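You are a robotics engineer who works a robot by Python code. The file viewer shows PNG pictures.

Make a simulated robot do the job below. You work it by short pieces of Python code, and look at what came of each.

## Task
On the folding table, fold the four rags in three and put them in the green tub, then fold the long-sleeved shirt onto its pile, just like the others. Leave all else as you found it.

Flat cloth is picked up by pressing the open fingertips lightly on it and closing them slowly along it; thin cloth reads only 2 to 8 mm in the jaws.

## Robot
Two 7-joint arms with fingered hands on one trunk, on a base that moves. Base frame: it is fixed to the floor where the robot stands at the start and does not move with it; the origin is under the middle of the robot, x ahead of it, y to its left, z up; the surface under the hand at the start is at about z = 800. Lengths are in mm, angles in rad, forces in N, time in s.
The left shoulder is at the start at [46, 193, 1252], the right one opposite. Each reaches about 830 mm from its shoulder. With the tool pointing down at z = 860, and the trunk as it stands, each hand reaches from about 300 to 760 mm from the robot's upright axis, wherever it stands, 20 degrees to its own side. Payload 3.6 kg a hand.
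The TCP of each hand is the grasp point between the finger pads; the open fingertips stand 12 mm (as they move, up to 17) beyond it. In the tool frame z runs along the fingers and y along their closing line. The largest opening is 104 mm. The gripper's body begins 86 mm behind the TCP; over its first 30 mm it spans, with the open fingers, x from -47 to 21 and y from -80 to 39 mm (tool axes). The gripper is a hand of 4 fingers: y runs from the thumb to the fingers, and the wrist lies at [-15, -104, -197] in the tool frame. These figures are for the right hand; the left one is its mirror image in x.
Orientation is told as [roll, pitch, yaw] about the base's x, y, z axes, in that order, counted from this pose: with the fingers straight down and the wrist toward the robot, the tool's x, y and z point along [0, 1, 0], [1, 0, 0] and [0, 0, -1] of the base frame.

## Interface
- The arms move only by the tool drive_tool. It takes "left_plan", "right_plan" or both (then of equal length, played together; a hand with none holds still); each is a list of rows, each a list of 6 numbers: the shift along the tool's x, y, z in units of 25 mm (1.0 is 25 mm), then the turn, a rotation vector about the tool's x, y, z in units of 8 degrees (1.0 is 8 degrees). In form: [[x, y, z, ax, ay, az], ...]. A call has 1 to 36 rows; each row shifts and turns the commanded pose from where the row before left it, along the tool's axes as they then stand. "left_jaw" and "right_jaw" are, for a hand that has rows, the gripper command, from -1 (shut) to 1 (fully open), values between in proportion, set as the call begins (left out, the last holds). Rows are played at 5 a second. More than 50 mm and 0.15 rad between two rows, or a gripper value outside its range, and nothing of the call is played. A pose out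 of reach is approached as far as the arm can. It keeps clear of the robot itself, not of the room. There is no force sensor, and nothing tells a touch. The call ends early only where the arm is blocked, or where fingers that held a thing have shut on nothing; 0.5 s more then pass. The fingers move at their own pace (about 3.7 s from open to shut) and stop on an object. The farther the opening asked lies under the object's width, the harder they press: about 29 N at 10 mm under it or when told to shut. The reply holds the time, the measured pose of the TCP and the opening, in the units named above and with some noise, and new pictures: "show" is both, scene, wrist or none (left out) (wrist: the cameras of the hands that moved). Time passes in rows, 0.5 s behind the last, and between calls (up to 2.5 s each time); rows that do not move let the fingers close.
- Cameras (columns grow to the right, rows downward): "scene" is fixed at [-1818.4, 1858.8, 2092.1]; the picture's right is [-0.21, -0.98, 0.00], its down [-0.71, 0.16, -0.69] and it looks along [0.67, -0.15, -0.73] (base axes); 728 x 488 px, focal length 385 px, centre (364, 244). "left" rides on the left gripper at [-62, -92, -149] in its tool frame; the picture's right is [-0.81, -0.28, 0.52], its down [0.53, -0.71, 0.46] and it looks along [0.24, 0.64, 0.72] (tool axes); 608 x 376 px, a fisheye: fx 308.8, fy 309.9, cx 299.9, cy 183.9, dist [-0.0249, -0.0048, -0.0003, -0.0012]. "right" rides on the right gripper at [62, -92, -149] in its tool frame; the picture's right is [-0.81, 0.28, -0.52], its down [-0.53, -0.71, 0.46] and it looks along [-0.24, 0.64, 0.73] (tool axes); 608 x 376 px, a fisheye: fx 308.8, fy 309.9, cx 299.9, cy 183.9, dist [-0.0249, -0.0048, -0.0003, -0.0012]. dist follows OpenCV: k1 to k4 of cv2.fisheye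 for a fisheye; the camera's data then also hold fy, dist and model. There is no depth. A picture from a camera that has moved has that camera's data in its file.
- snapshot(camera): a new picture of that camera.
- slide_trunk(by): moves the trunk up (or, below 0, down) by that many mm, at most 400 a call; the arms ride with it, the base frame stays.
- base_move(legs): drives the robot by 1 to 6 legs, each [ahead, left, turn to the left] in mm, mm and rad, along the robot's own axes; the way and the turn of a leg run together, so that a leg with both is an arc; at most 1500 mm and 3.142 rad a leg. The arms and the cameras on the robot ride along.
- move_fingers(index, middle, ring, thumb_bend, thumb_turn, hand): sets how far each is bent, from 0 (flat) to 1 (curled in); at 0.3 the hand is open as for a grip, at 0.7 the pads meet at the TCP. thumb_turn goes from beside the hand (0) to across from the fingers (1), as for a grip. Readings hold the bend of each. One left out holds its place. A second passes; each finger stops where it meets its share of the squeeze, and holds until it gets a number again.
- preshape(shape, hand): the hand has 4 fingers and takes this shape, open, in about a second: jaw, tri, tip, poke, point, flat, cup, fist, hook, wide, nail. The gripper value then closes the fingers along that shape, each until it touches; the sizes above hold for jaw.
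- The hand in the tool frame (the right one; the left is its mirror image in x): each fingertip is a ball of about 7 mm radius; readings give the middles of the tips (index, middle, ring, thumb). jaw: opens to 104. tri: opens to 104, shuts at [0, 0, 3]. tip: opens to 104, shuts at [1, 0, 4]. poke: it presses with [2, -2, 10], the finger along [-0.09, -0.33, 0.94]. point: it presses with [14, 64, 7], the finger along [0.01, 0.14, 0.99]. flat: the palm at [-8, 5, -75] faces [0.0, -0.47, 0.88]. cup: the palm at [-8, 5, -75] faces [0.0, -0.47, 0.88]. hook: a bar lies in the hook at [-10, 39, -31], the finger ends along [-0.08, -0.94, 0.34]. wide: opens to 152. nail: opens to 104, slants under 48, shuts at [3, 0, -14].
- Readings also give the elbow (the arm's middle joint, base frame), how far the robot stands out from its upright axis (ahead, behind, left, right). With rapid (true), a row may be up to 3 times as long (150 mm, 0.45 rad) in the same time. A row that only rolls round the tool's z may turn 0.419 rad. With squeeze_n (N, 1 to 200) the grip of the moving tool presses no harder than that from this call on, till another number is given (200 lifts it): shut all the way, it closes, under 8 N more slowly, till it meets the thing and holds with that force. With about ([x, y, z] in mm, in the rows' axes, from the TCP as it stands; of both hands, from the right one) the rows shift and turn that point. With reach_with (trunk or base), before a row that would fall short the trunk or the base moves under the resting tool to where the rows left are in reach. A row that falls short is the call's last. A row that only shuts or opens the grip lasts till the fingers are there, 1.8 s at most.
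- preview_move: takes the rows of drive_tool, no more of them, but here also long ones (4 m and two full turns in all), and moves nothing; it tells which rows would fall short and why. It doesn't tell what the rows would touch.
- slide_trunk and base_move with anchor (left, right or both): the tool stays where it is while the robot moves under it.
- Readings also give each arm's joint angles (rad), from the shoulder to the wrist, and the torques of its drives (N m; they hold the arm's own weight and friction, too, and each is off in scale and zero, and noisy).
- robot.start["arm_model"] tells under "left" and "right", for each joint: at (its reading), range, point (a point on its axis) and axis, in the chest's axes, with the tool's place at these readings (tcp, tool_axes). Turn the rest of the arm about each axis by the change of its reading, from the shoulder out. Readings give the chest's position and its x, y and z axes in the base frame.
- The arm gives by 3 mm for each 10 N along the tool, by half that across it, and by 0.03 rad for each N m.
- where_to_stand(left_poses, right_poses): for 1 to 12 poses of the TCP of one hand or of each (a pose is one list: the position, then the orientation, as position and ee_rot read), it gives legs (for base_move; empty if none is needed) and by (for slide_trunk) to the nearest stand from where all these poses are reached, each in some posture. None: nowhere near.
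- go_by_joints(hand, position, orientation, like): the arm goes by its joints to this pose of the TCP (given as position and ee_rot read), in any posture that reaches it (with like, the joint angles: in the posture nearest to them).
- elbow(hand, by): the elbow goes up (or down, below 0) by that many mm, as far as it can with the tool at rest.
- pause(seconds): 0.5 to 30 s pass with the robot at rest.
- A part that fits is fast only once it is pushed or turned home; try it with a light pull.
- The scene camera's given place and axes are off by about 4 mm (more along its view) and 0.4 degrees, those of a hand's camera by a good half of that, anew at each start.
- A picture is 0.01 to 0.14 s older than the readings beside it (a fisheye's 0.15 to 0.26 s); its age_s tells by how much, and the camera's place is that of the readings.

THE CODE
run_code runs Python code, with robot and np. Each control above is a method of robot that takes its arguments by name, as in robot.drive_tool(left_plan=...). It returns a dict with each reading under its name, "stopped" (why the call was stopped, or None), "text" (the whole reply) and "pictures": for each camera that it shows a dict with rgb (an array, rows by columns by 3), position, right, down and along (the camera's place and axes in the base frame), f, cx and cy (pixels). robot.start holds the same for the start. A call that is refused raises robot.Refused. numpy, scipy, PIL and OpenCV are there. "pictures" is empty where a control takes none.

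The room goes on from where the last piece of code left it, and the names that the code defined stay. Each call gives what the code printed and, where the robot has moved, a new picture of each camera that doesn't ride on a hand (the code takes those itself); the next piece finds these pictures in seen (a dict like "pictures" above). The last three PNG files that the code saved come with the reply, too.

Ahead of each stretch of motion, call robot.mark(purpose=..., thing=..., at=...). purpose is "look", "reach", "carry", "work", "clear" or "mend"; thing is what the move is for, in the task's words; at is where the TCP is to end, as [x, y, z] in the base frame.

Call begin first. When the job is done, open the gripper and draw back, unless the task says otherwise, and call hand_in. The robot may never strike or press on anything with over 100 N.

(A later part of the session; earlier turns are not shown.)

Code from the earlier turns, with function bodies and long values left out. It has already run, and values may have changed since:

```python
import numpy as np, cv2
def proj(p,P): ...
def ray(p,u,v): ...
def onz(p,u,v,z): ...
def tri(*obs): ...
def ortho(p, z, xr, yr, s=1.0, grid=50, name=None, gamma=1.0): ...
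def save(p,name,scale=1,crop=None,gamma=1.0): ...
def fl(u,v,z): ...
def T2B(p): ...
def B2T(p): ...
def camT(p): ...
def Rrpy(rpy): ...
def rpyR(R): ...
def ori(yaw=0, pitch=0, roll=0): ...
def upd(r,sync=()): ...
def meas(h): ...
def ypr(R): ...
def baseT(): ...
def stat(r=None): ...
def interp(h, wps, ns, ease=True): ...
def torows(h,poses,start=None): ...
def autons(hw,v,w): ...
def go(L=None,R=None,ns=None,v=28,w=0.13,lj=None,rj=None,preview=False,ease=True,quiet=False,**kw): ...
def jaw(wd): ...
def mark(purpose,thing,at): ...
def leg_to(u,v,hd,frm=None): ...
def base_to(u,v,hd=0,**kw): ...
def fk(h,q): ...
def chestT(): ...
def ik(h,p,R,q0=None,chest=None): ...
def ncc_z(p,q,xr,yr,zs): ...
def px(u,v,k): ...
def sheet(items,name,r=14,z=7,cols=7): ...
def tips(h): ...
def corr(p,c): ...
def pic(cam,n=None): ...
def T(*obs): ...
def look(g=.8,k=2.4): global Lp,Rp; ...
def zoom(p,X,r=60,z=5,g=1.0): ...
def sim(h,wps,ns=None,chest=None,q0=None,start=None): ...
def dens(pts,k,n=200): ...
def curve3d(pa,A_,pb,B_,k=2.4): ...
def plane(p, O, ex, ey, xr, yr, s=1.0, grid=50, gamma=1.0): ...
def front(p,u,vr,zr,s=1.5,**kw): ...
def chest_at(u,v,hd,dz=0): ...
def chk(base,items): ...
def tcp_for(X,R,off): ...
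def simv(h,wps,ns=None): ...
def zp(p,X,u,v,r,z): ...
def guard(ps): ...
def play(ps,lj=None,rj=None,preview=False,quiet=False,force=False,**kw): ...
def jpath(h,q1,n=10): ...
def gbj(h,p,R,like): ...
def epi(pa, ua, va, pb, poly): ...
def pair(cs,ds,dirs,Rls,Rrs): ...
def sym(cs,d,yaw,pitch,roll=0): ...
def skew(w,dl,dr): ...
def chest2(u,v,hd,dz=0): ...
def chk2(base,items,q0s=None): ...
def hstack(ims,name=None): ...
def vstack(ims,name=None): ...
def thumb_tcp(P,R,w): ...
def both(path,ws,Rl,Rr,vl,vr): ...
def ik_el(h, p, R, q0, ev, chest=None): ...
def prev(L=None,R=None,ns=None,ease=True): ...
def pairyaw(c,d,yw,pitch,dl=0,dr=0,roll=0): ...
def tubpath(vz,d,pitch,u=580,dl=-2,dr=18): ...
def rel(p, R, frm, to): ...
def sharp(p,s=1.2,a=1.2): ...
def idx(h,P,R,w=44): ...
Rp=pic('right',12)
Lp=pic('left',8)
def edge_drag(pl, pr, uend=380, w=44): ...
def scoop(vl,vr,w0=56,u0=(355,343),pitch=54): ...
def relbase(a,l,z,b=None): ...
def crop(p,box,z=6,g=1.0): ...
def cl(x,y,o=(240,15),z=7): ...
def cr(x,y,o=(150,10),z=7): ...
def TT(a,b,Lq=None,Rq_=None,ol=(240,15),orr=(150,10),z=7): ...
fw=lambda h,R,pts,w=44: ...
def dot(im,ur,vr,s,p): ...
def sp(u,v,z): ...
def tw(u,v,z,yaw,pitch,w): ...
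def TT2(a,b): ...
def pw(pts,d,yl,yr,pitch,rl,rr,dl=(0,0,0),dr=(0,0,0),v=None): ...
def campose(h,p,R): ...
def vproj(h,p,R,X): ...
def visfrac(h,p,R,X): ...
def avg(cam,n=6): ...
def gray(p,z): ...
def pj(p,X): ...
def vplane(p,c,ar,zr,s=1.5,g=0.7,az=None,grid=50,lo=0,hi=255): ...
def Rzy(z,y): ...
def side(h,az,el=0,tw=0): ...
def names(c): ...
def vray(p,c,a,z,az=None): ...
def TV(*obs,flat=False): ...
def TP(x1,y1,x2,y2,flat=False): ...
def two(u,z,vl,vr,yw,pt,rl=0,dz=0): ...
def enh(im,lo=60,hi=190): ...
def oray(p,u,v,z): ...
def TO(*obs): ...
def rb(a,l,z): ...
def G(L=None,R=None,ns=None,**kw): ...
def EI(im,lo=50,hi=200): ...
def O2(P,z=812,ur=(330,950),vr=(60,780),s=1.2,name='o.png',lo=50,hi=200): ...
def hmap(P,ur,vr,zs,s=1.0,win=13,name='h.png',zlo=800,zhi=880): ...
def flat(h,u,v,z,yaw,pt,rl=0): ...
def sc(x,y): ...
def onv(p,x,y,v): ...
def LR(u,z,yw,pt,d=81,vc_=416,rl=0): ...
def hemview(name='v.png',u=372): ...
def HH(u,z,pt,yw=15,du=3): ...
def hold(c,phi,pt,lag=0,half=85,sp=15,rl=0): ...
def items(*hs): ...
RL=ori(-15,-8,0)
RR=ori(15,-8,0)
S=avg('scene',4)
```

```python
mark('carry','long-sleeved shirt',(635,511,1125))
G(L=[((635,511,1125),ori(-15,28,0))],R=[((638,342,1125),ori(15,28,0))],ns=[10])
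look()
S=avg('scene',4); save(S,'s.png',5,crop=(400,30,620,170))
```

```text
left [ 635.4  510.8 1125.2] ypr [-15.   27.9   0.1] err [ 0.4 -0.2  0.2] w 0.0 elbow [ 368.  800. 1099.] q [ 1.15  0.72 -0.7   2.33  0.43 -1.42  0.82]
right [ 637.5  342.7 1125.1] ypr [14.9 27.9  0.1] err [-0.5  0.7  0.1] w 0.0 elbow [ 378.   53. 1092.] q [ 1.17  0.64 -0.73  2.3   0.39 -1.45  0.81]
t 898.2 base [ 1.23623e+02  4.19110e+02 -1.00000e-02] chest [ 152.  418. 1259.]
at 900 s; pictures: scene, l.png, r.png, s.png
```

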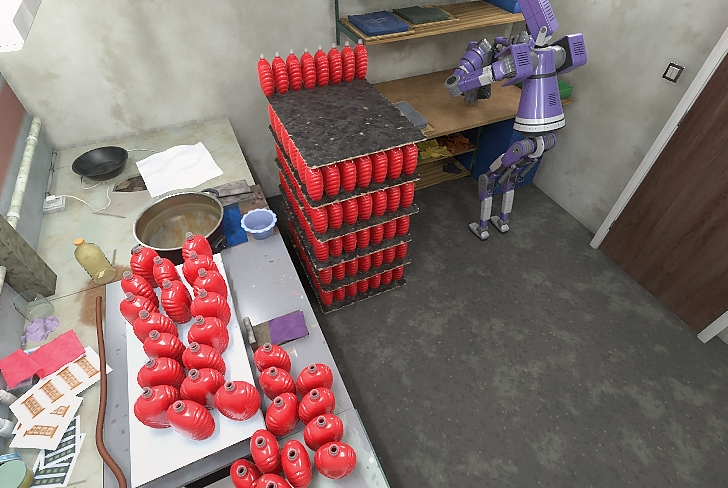

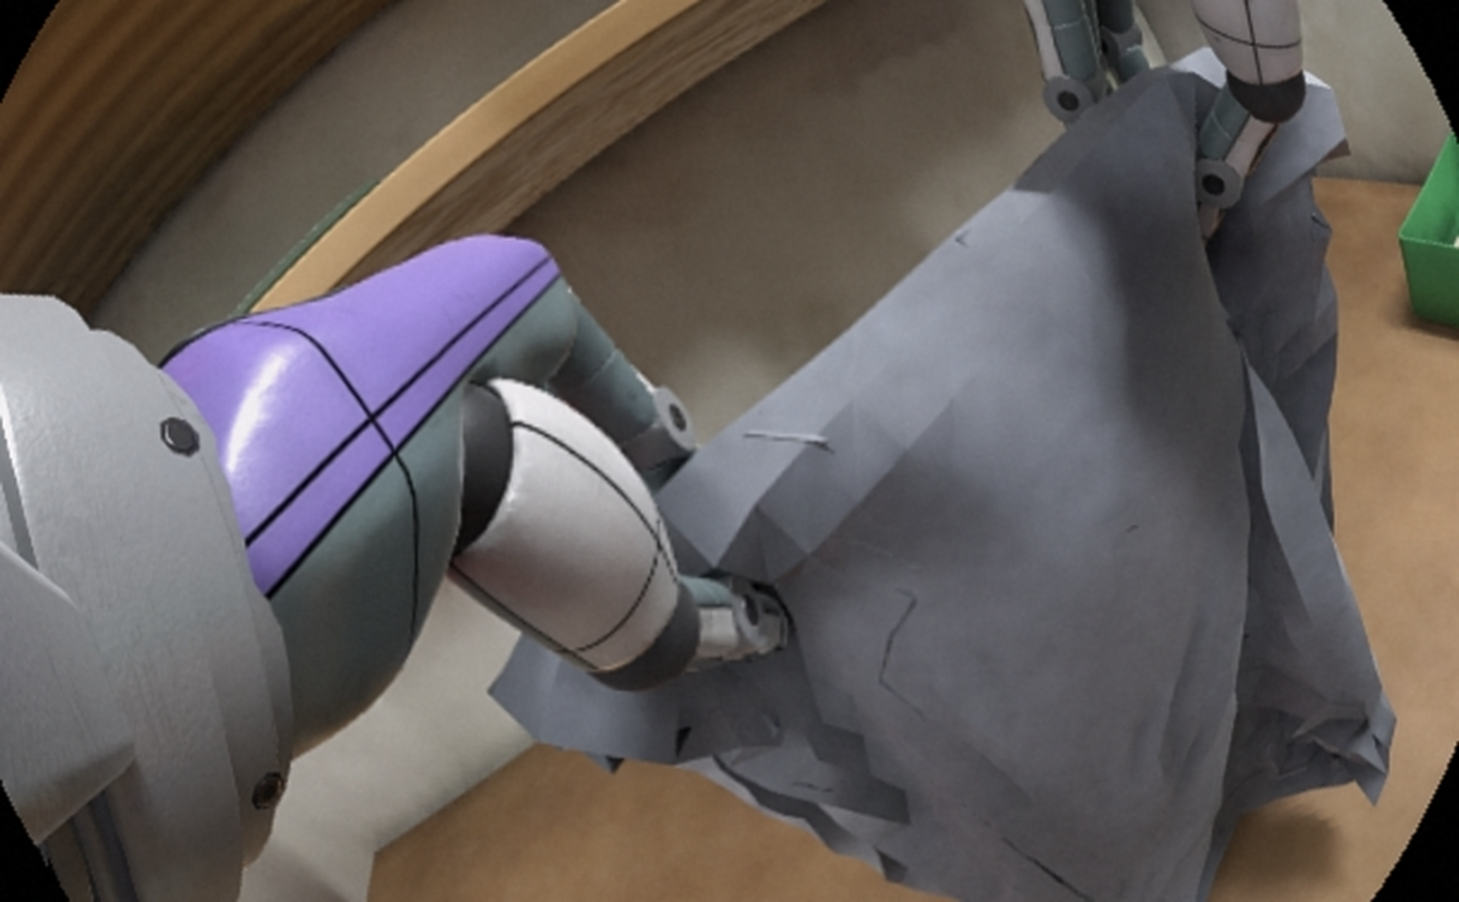

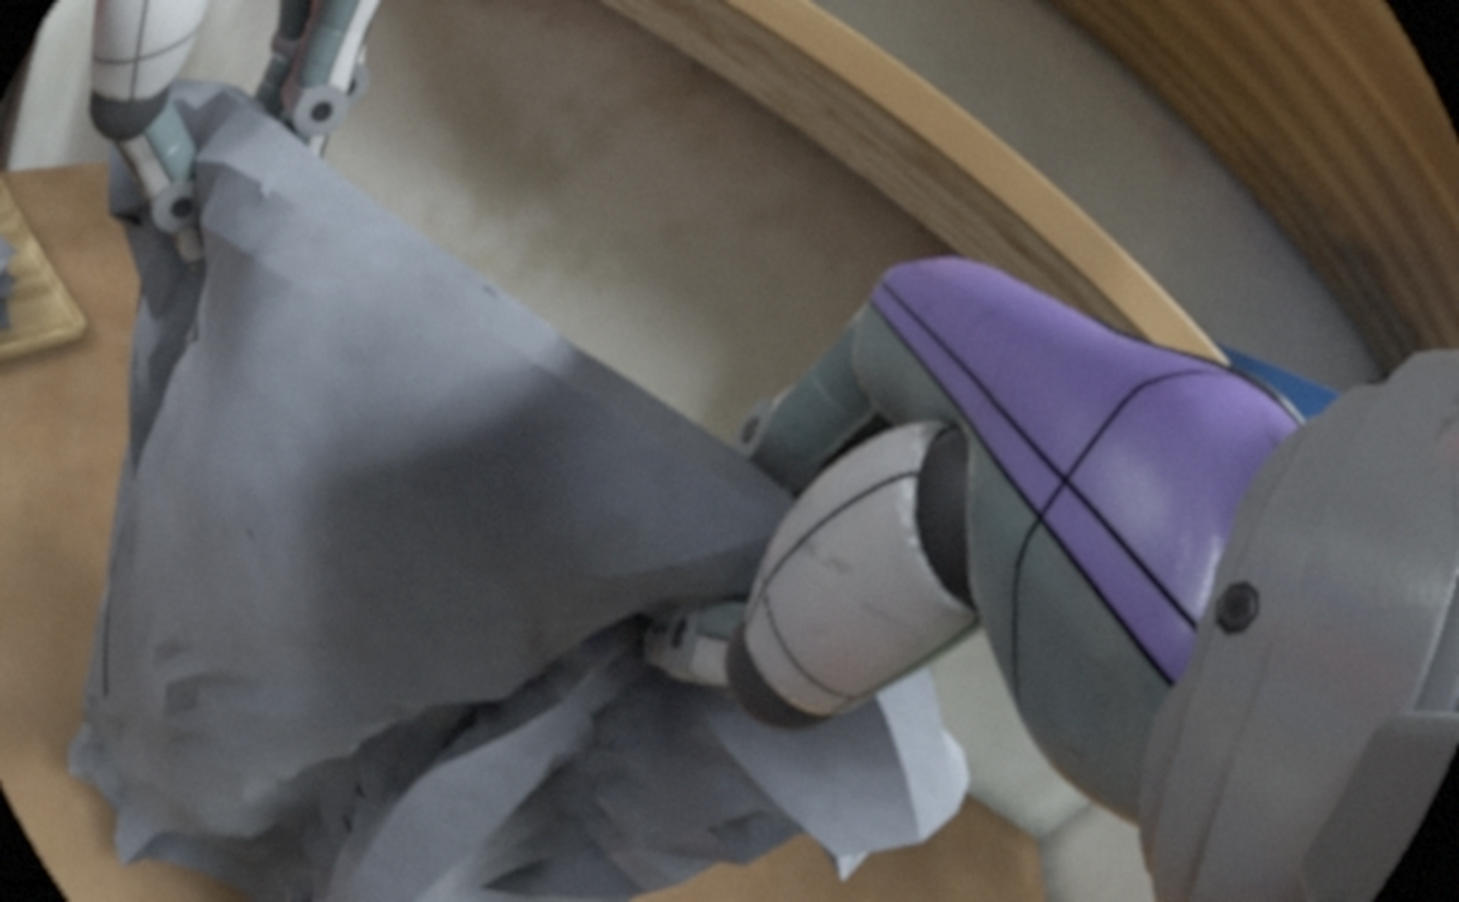

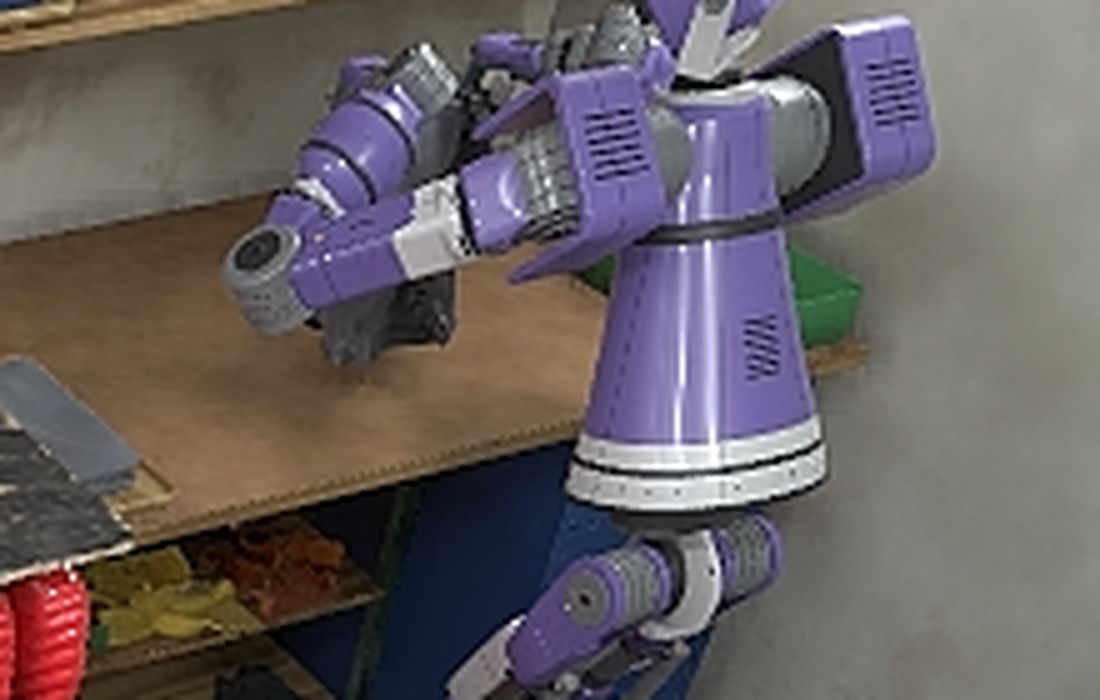

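```python
for z in (810,830,850,870): print(z,np.round(onz(S,472,102.4,z)),np.round(onz(S,488,99,z)))
mark('carry','long-sleeved shirt',(320,680,1125))
r=base_to(128,200,np.radians(68))
print(r['stopped'] if isinstance(r,dict) else r, baseT())
look()
S=avg('scene',4); save(S,'s.png',5,crop=(400,20,620,170))
```

```text
810 [609. 433. 810.] [606. 299. 810.]
830 [577. 461. 830.] [575. 328. 830.]
850 [545. 488. 850.] [543. 358. 850.]
870 [514. 515. 870.] [511. 387. 870.]
left [ 238.3  703.2 1124.7] ypr [52.6 27.9  0.1] err [0. 0. 0.] w 0.0 elbow [-132.  565. 1099.] q [ 1.15  0.72 -0.7   2.33  0.43 -1.41  0.82]
right [ 394.5  641.6 1125. ] ypr [82.7 27.9  0.1] err [0. 0. 0.] w 0.0 elbow [ 564.  291. 1092.] q [ 1.17  0.64 -0.73  2.3   0.39 -1.45  0.81]
t 903.3 base [128.497 194.206   1.177] chest [ 141.  221. 1259.]
None [128.49692823 194.2058172    1.177     ]
at 905 s; pictures: scene, l.png, r.png, s.png
```

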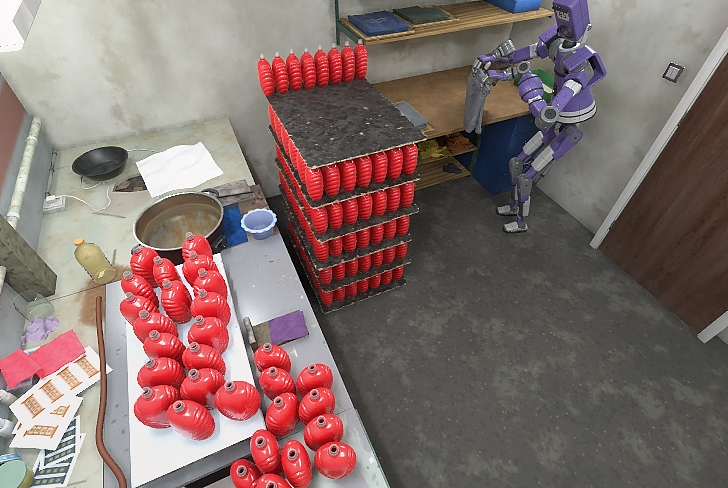

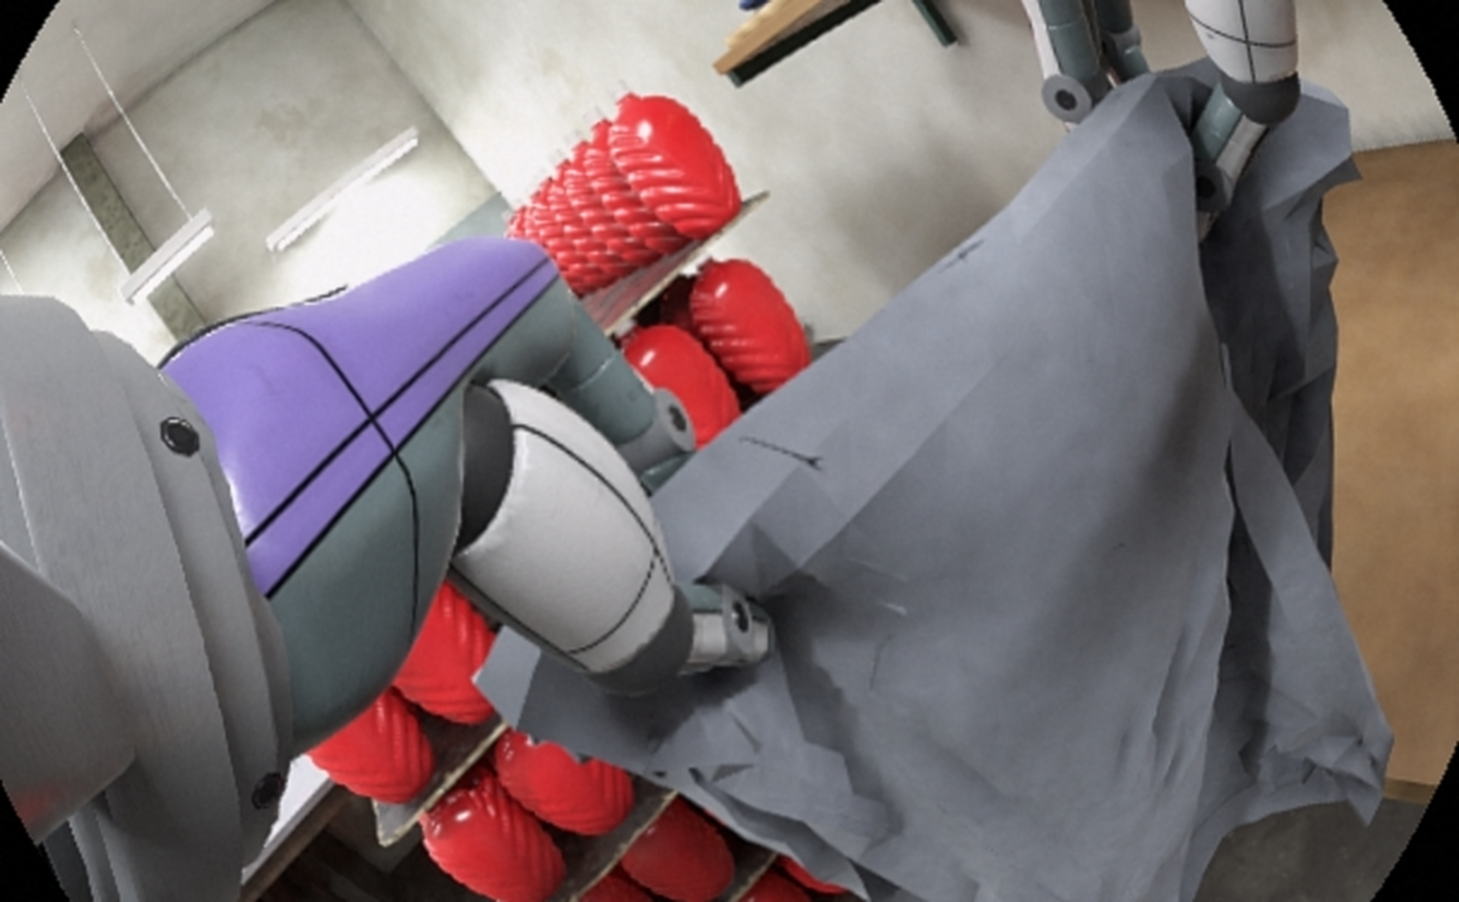

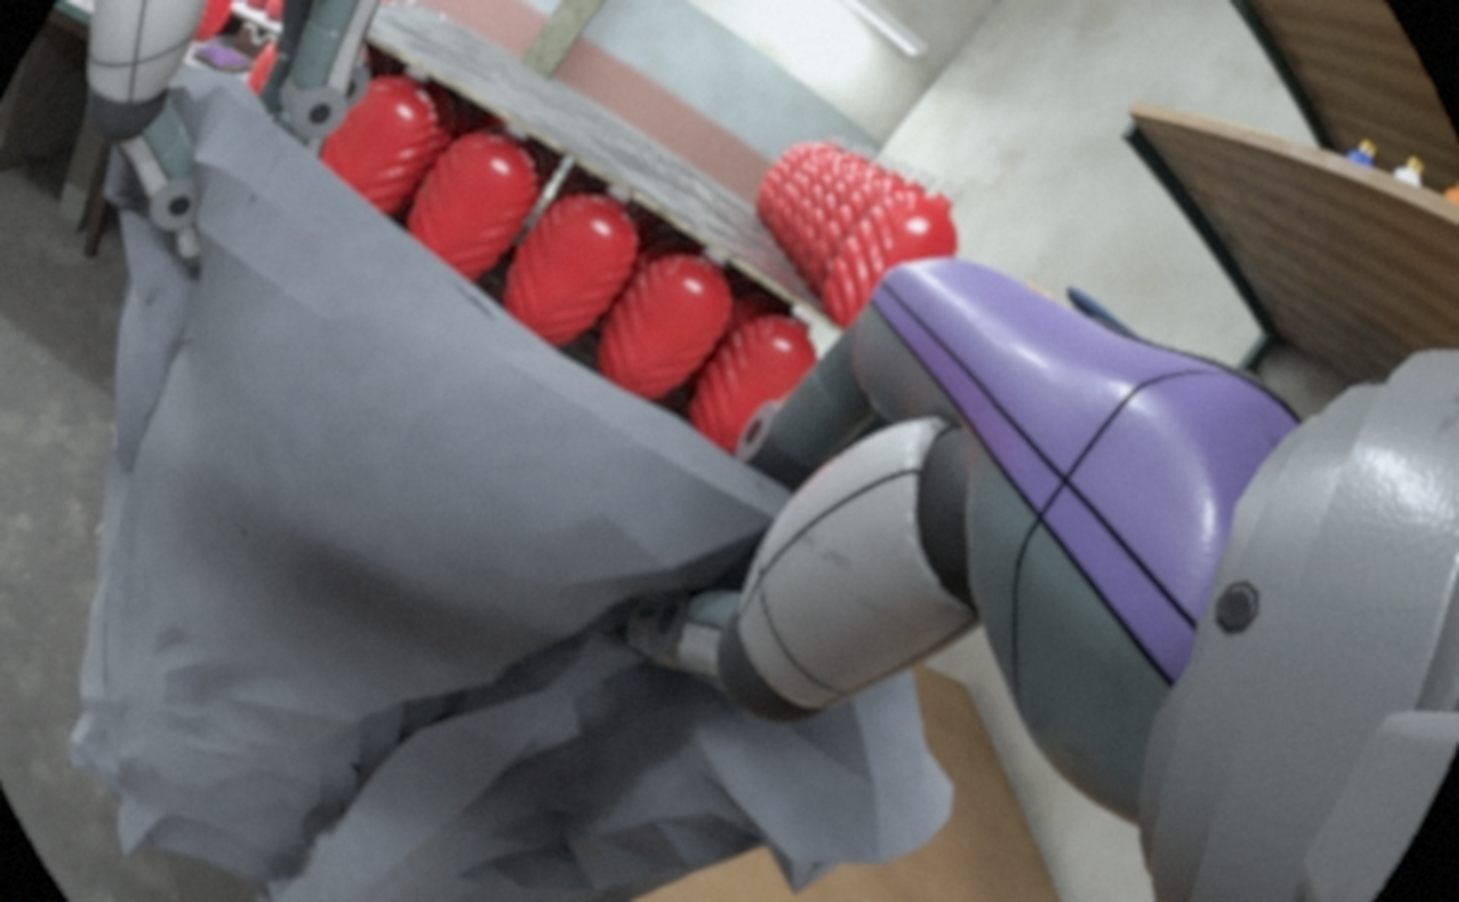

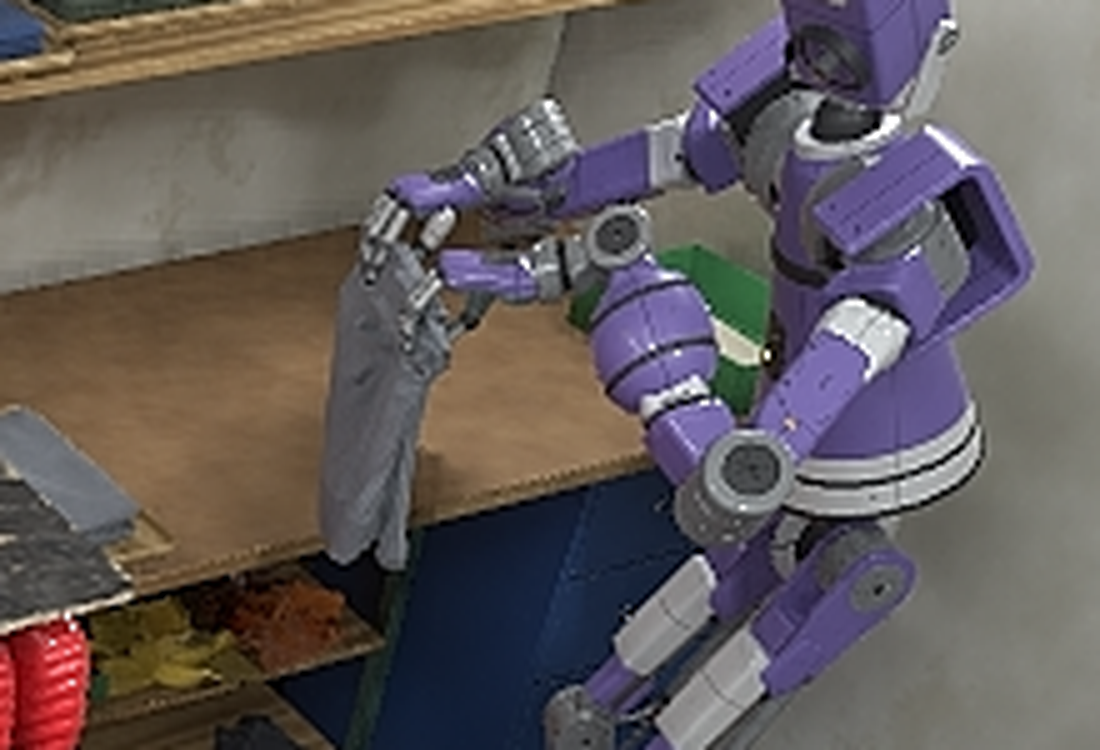

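```python
print(tips('left').round()); print(tips('right').round())
def hw(lst,**k):
    hs=[hold(c,phi,pt,lag,**k) for c,phi,pt,lag in lst]
    return [x[0] for x in hs],[x[1] for x in hs]
Lw,Rw=hw([((548,765,1135),90,28,16),((548,735,1075),90,30,16),((548,620,950),90,36,16),((548,520,860),90,43,16),((548,472,834),90,47,16)],half=84.5)
ns=[11,4,7,6,5]
sim('left',Lw,ns); sim('right',Rw,ns)
print(prev(L=Lw,R=Rw,ns=ns))
for i in range(1,5): sim('left',Lw[:i],ns[:i]); sim('right',Rw[:i],ns[:i])
```

```text
[[ 247.  703. 1122.]
 [ 233.  715. 1121.]
 [ 219.  722. 1126.]
 [ 228.  693. 1113.]]
[[ 390.  653. 1124.]
 [ 406.  643. 1121.]
 [ 420.  639. 1124.]
 [ 386.  633. 1116.]]
left maxerr 0.0 q [ 0.73 -0.13 -1.65  1.28 -1.08 -1.41  1.74] elbow [ 78. 393. 970.] v range 393.0 588.0 zmin 970.0 wrist [368. 342. 886.]
right maxerr 0.0 q [ 0.08  0.44  0.35  1.44  2.15 -0.75 -1.77] elbow [441.  68. 977.] v range 68.0 316.0 zmin 977.0 wrist [645. 311. 886.]
every row is in reach
left fingertips at the last pose, as now bent (base frame): [[371.0, 557.0, 833.0], [354.0, 564.0, 833.0], [338.0, 565.0, 835.0], [357.0, 545.0, 818.0]]
right fingertips at the last pose, as now bent (base frame): [[520.0, 595.0, 836.0], [537.0, 592.0, 831.0], [554.0, 591.0, 833.0], [522.0, 578.0, 822.0]]
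left maxerr 0.0 q [ 1.49  0.03 -0.95  1.44  0.12 -1.32  0.86] elbow [  95.  577. 1140.] v range 567.0 588.0 zmin 1096.0 wrist [ 381.  657. 1237.]
right maxerr 0.0 q [ 1.43  0.67 -0.62  1.23  1.11 -0.87 -0.15] elbow [ 583.  316. 1157.] v range 271.0 316.0 zmin 1094.0 wrist [ 645.  630. 1237.]
left maxerr 0.0 q [ 1.34  0.06 -1.04  1.54 -0.04 -1.29  0.98] elbow [  81.  561. 1098.] v range 561.0 588.0 zmin 1096.0 wrist [ 379.  624. 1172.]
right maxerr 0.0 q [ 1.22  0.76 -0.59  1.38  1.11 -0.72 -0.13] elbow [ 590.  271. 1121.] v range 271.0 316.0 zmin 1094.0 wrist [ 645.  596. 1172.]
left maxerr 0.0 q [ 1.03  0.04 -1.3   1.64 -0.52 -1.31  1.28] elbow [  62.  496. 1016.] v range 496.0 588.0 zmin 1016.0 wrist [ 374.  501. 1032.]
right maxerr 0.0 q [ 0.66  1.04 -0.55  1.62  1.37 -0.18 -0.32] elbow [ 597.  138. 1098.] v range 138.0 316.0 zmin 1092.0 wrist [ 645.  472. 1032.]
left maxerr 0.0 q [ 0.82 -0.05 -1.55  1.43 -0.93 -1.35  1.6 ] elbow [ 68. 428. 978.] v range 428.0 588.0 zmin 978.0 wrist [370. 393. 924.]
right maxerr 0.0 q [ 0.15  0.57  0.19  1.53  2.02 -0.55 -1.52] elbow [477.  80. 991.] v range 79.0 316.0 zmin 991.0 wrist [645. 363. 923.]
at 907 s; pictures: scene
```

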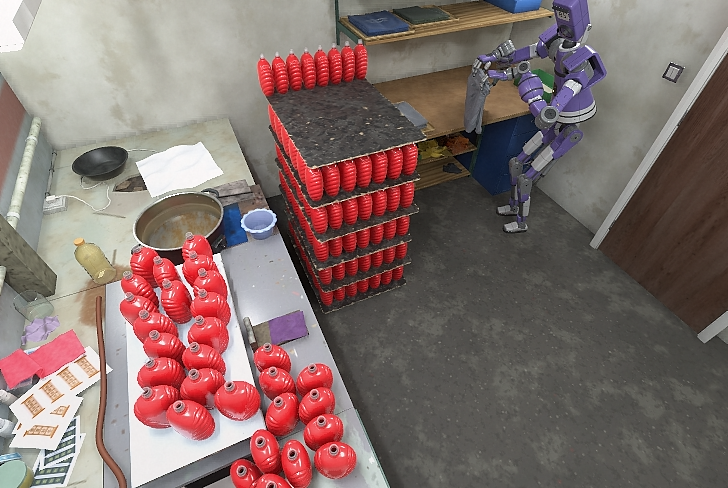

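```python
Lw,Rw=hw([((548,775,1135),90,28,15),((548,745,1075),90,30,15),((548,632,950),90,36,15),((548,532,860),90,42,15),((548,486,834),90,46,15)],half=84.5)
mark('carry','long-sleeved shirt',(463,486,834))
r=G(L=Lw,R=Rw,ns=[12,4,7,6,5])
look()
S=avg('scene',4); save(S,'s.png',5,crop=(400,20,620,170))
```

```text
left [465.5 487.6 835.3] ypr [60.  46.3  0.3] err [2.  1.6 1.3] w 0.0 elbow [ 79. 393. 970.] q [ 0.73 -0.13 -1.6   1.27 -1.08 -1.38  1.71]
right [632.7 486.2 833.5] ypr [89.5 46.   0.2] err [ 0.2  0.2 -0.5] w 0.0 elbow [453.  74. 980.] q [ 0.11  0.48  0.29  1.43  2.16 -0.71 -1.75]
t 915.4 base [128.673 194.069   1.177] chest [ 141.  221. 1259.]
at 917 s; pictures: scene, l.png, r.png, s.png
```

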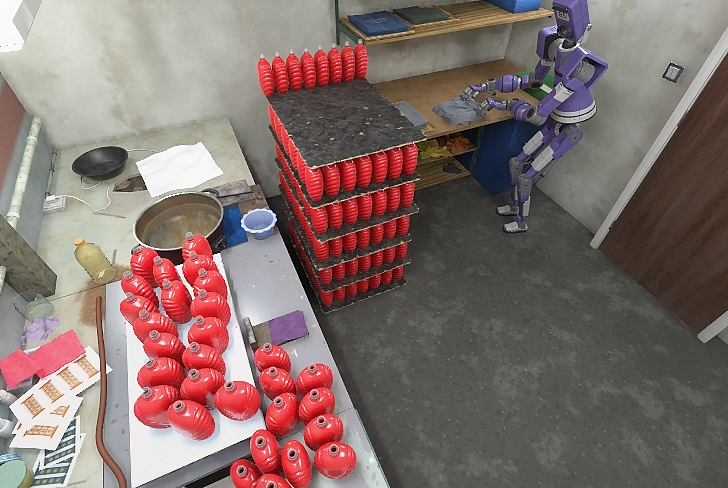

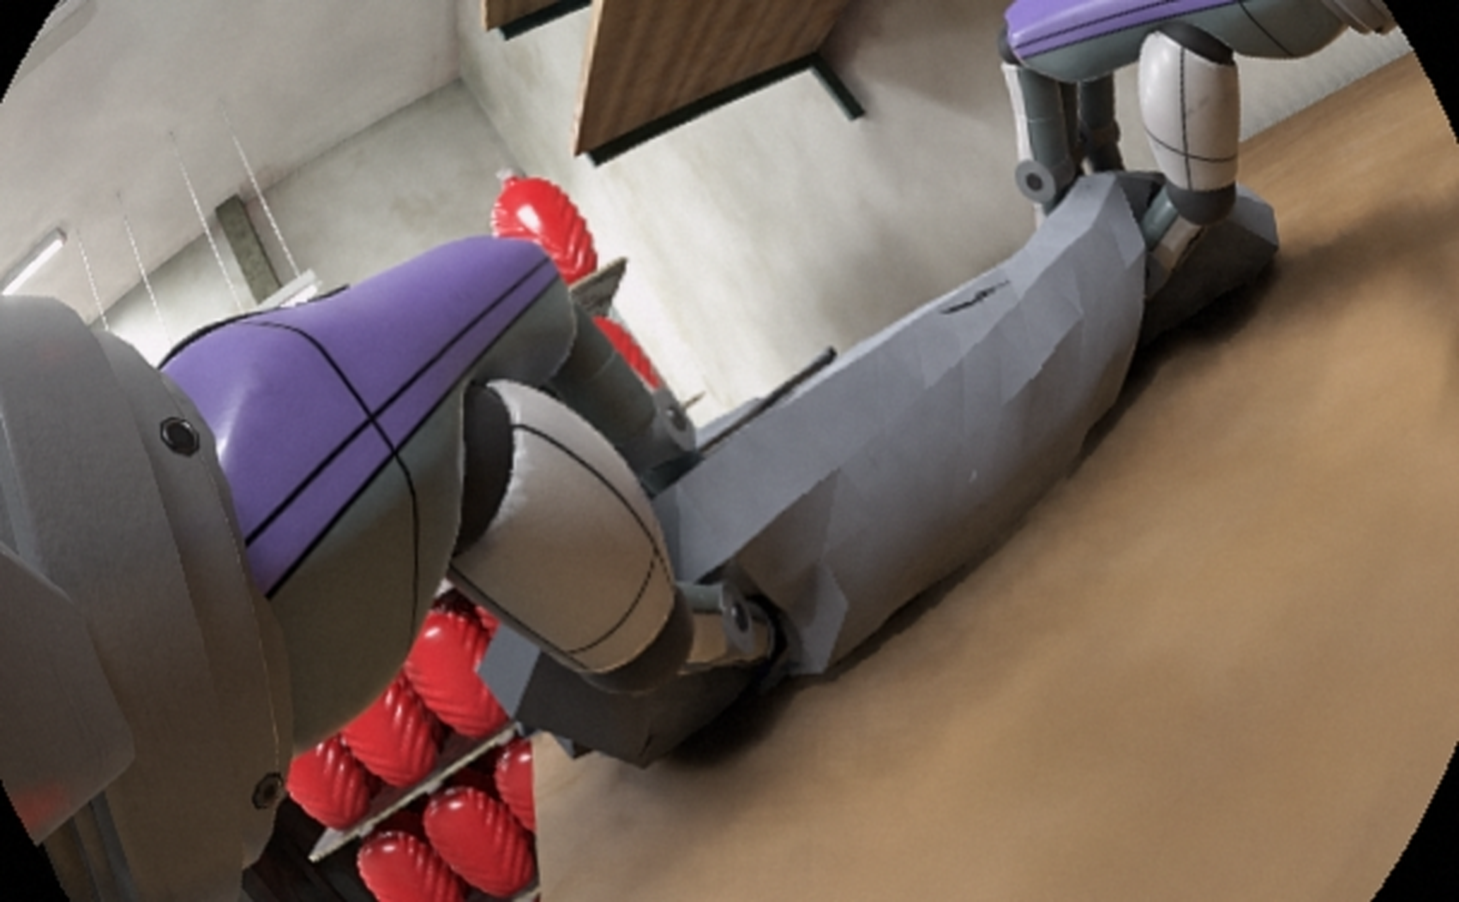

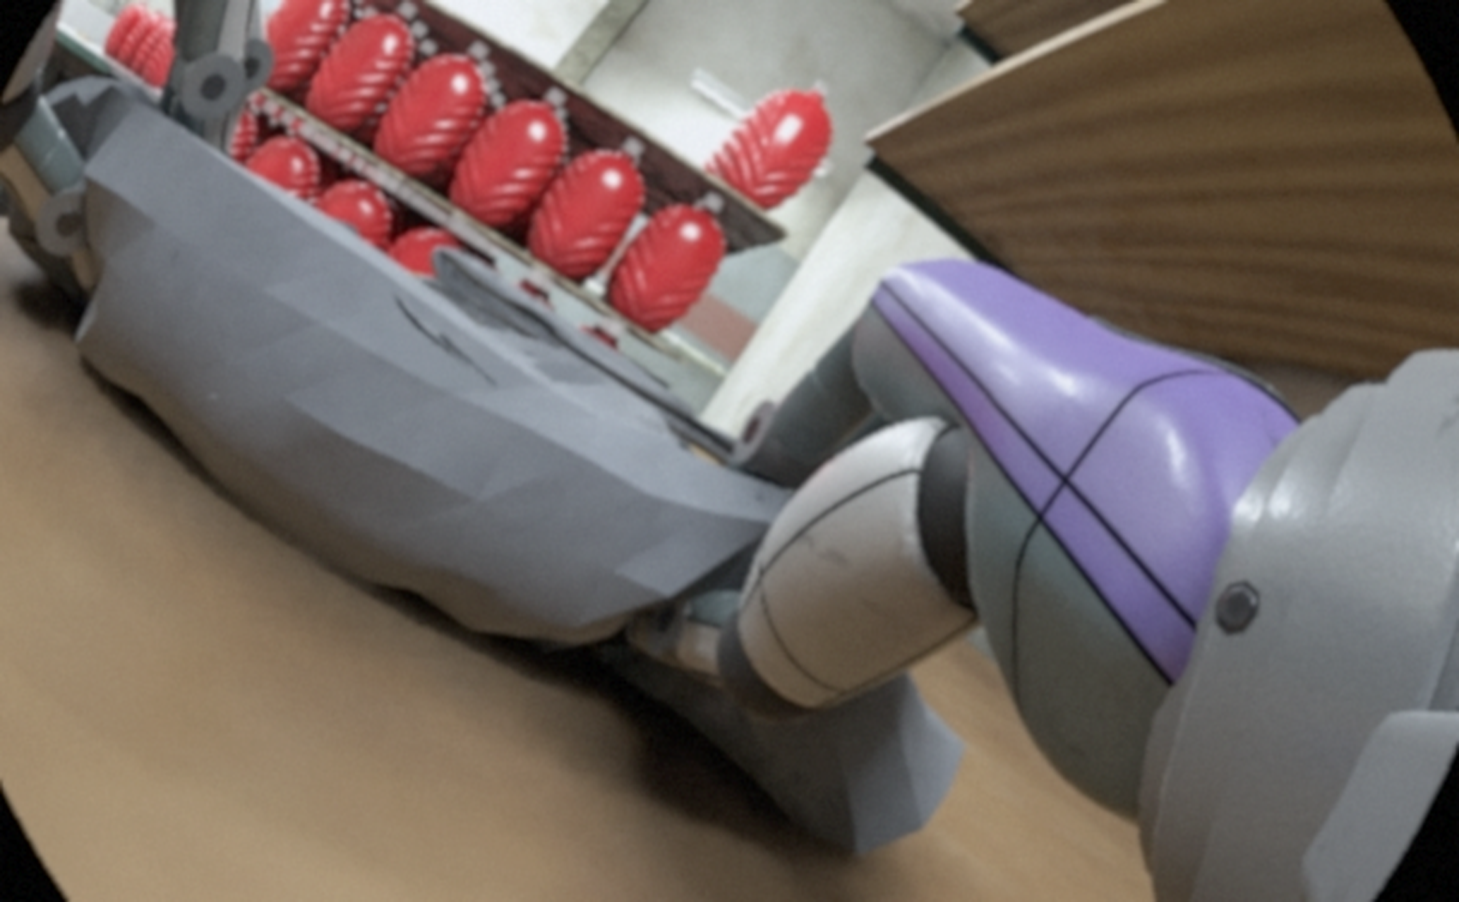

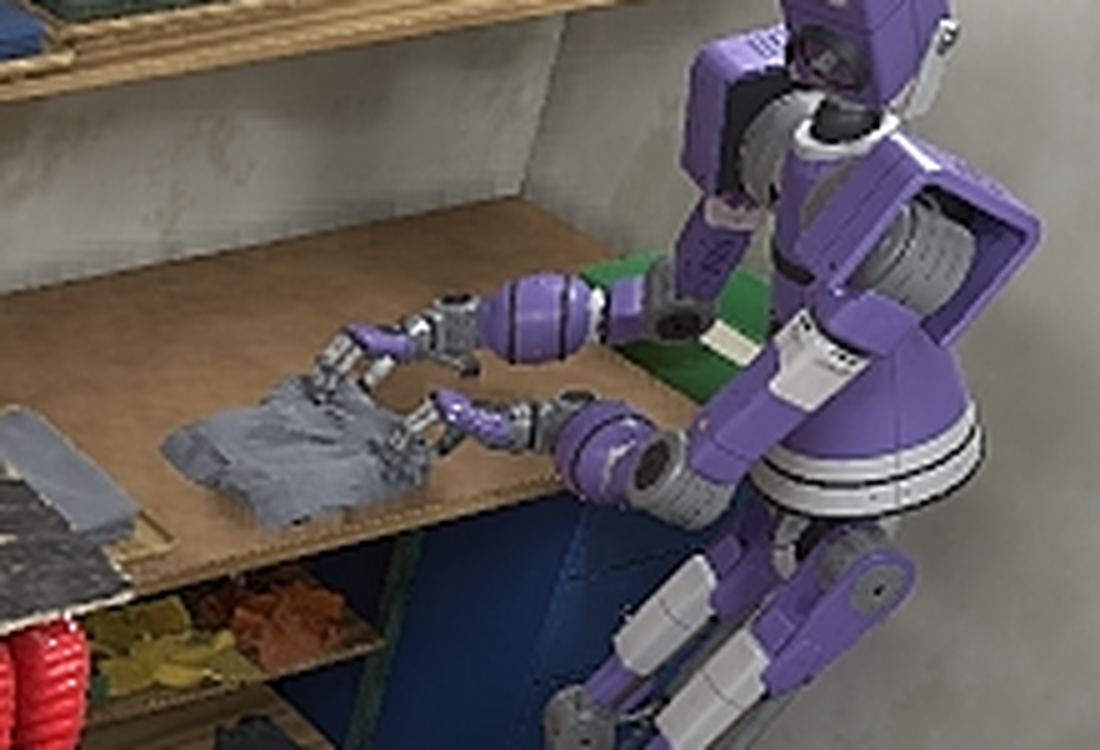

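```python
RL0=ori(60,46,0); RR0=ori(90,46,0)
Lw=[((463.5,484,834),RL0),((440,432,858),RL0),((425,470,960),ori(58,30,0)),(rb(490,-60,1040),ori(67.4-15,16,4))]
Rw=[((632.5,484,834),RR0),((632,424,858),RR0),((640,440,960),ori(92,30,0)),(rb(490,-330,1040),ori(67.4+30,16,-4))]
ns=[6,5,5,6]
print(Lw[-1][0],Rw[-1][0])
sim('left',Lw,ns); sim('right',Rw,ns)
print(prev(L=Lw,R=Rw,ns=ns))
```

```text
[ 372.09252457  623.54173897 1040.        ] [ 621.42647588  519.94356946 1040.        ]
left maxerr 0.0 q [ 1.04  0.09 -0.88  2.04 -0.01 -1.71  0.67] elbow [  47.  514. 1025.] v range 376.0 514.0 zmin 959.0 wrist [ 301.  538. 1168.]
right maxerr 0.0 q [-0.59  1.61  0.74  1.98  1.53 -0.46 -0.1 ] elbow [ 629.   82. 1255.] v range -16.0 82.0 zmin 980.0 wrist [ 640.  410. 1168.]
every row is in reach
left fingertips at the last pose, as now bent (base frame): [[251.0, 686.0, 1035.0], [235.0, 694.0, 1036.0], [220.0, 699.0, 1041.0], [234.0, 671.0, 1032.0]]
right fingertips at the last pose, as now bent (base frame): [[498.0, 638.0, 1035.0], [517.0, 636.0, 1035.0], [533.0, 639.0, 1040.0], [504.0, 618.0, 1033.0]]
at 920 s; pictures: scene
```

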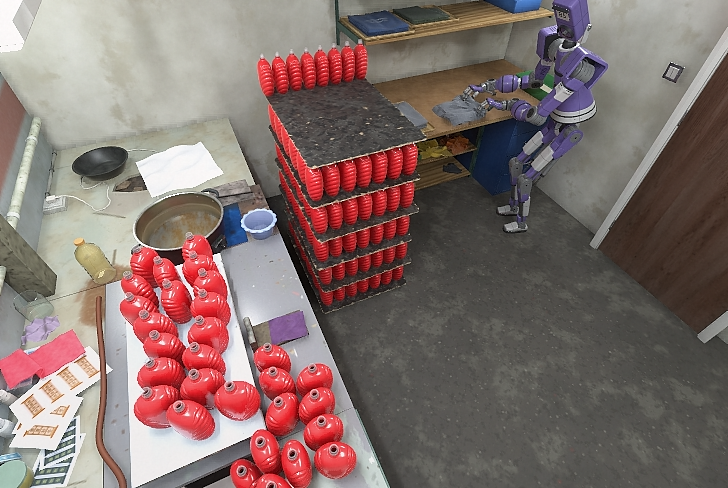

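```python
Lw=[((463.5,484,834),RL0),((440,432,858),RL0),((400,500,950),ori(58,32,0)),(rb(520,150,1040),ori(67.4-22,18,4))]
Rw=[((632.5,484,834),RR0),((632,424,858),RR0),((610,470,950),ori(90,32,0)),(rb(520,-150,1040),ori(67.4+22,18,-4))]
ns=[6,5,5,10]
sim('left',Lw,ns); sim('right',Rw,ns)
mark('clear','long-sleeved shirt',Lw[-1][0])
r=G(L=Lw,R=Rw,ns=ns,lj=jaw(42),rj=jaw(42))
look()
S=avg('scene',4); save(S,'s.png',5,crop=(400,20,620,170))
O2((Lp,Rp),825,(350,760),(400,860),1.5)
```

```text
left maxerr 0.0 q [ 1.09  0.94 -0.79  2.18  0.61 -1.12  0.66] elbow [-193.  544. 1120.] v range 375.0 544.0 zmin 958.0 wrist [ 106.  653. 1164.]
right maxerr 23.9 q [-0.44  2.57  0.22  2.17  2.86  0.58 -0.62] elbow [ 557.  292. 1421.] v range -9.0 292.0 zmin 980.0 wrist [ 488.  493. 1157.]
left [ 189.8  731.5 1038.7] ypr [45.5 18.3  3.9] err [ 0.2 -0.3 -1.3] w 43.2 elbow [-187.  536. 1102.] q [ 1.    0.89 -0.69  2.18  0.6  -1.15  0.6 ]
right [ 467.   615.8 1040.4] ypr [89.3 18.3 -4. ] err [ 0.2 -0.9  0.4] w 41.3 elbow [ 527.  231. 1022.] q [ 0.78  0.57 -0.31  2.19  0.52 -1.38  0.26]
t 928.0 base [128.654 193.971   1.177] chest [ 141.  220. 1259.]
at 928 s; pictures: scene, r.png, s.png, o.png
```

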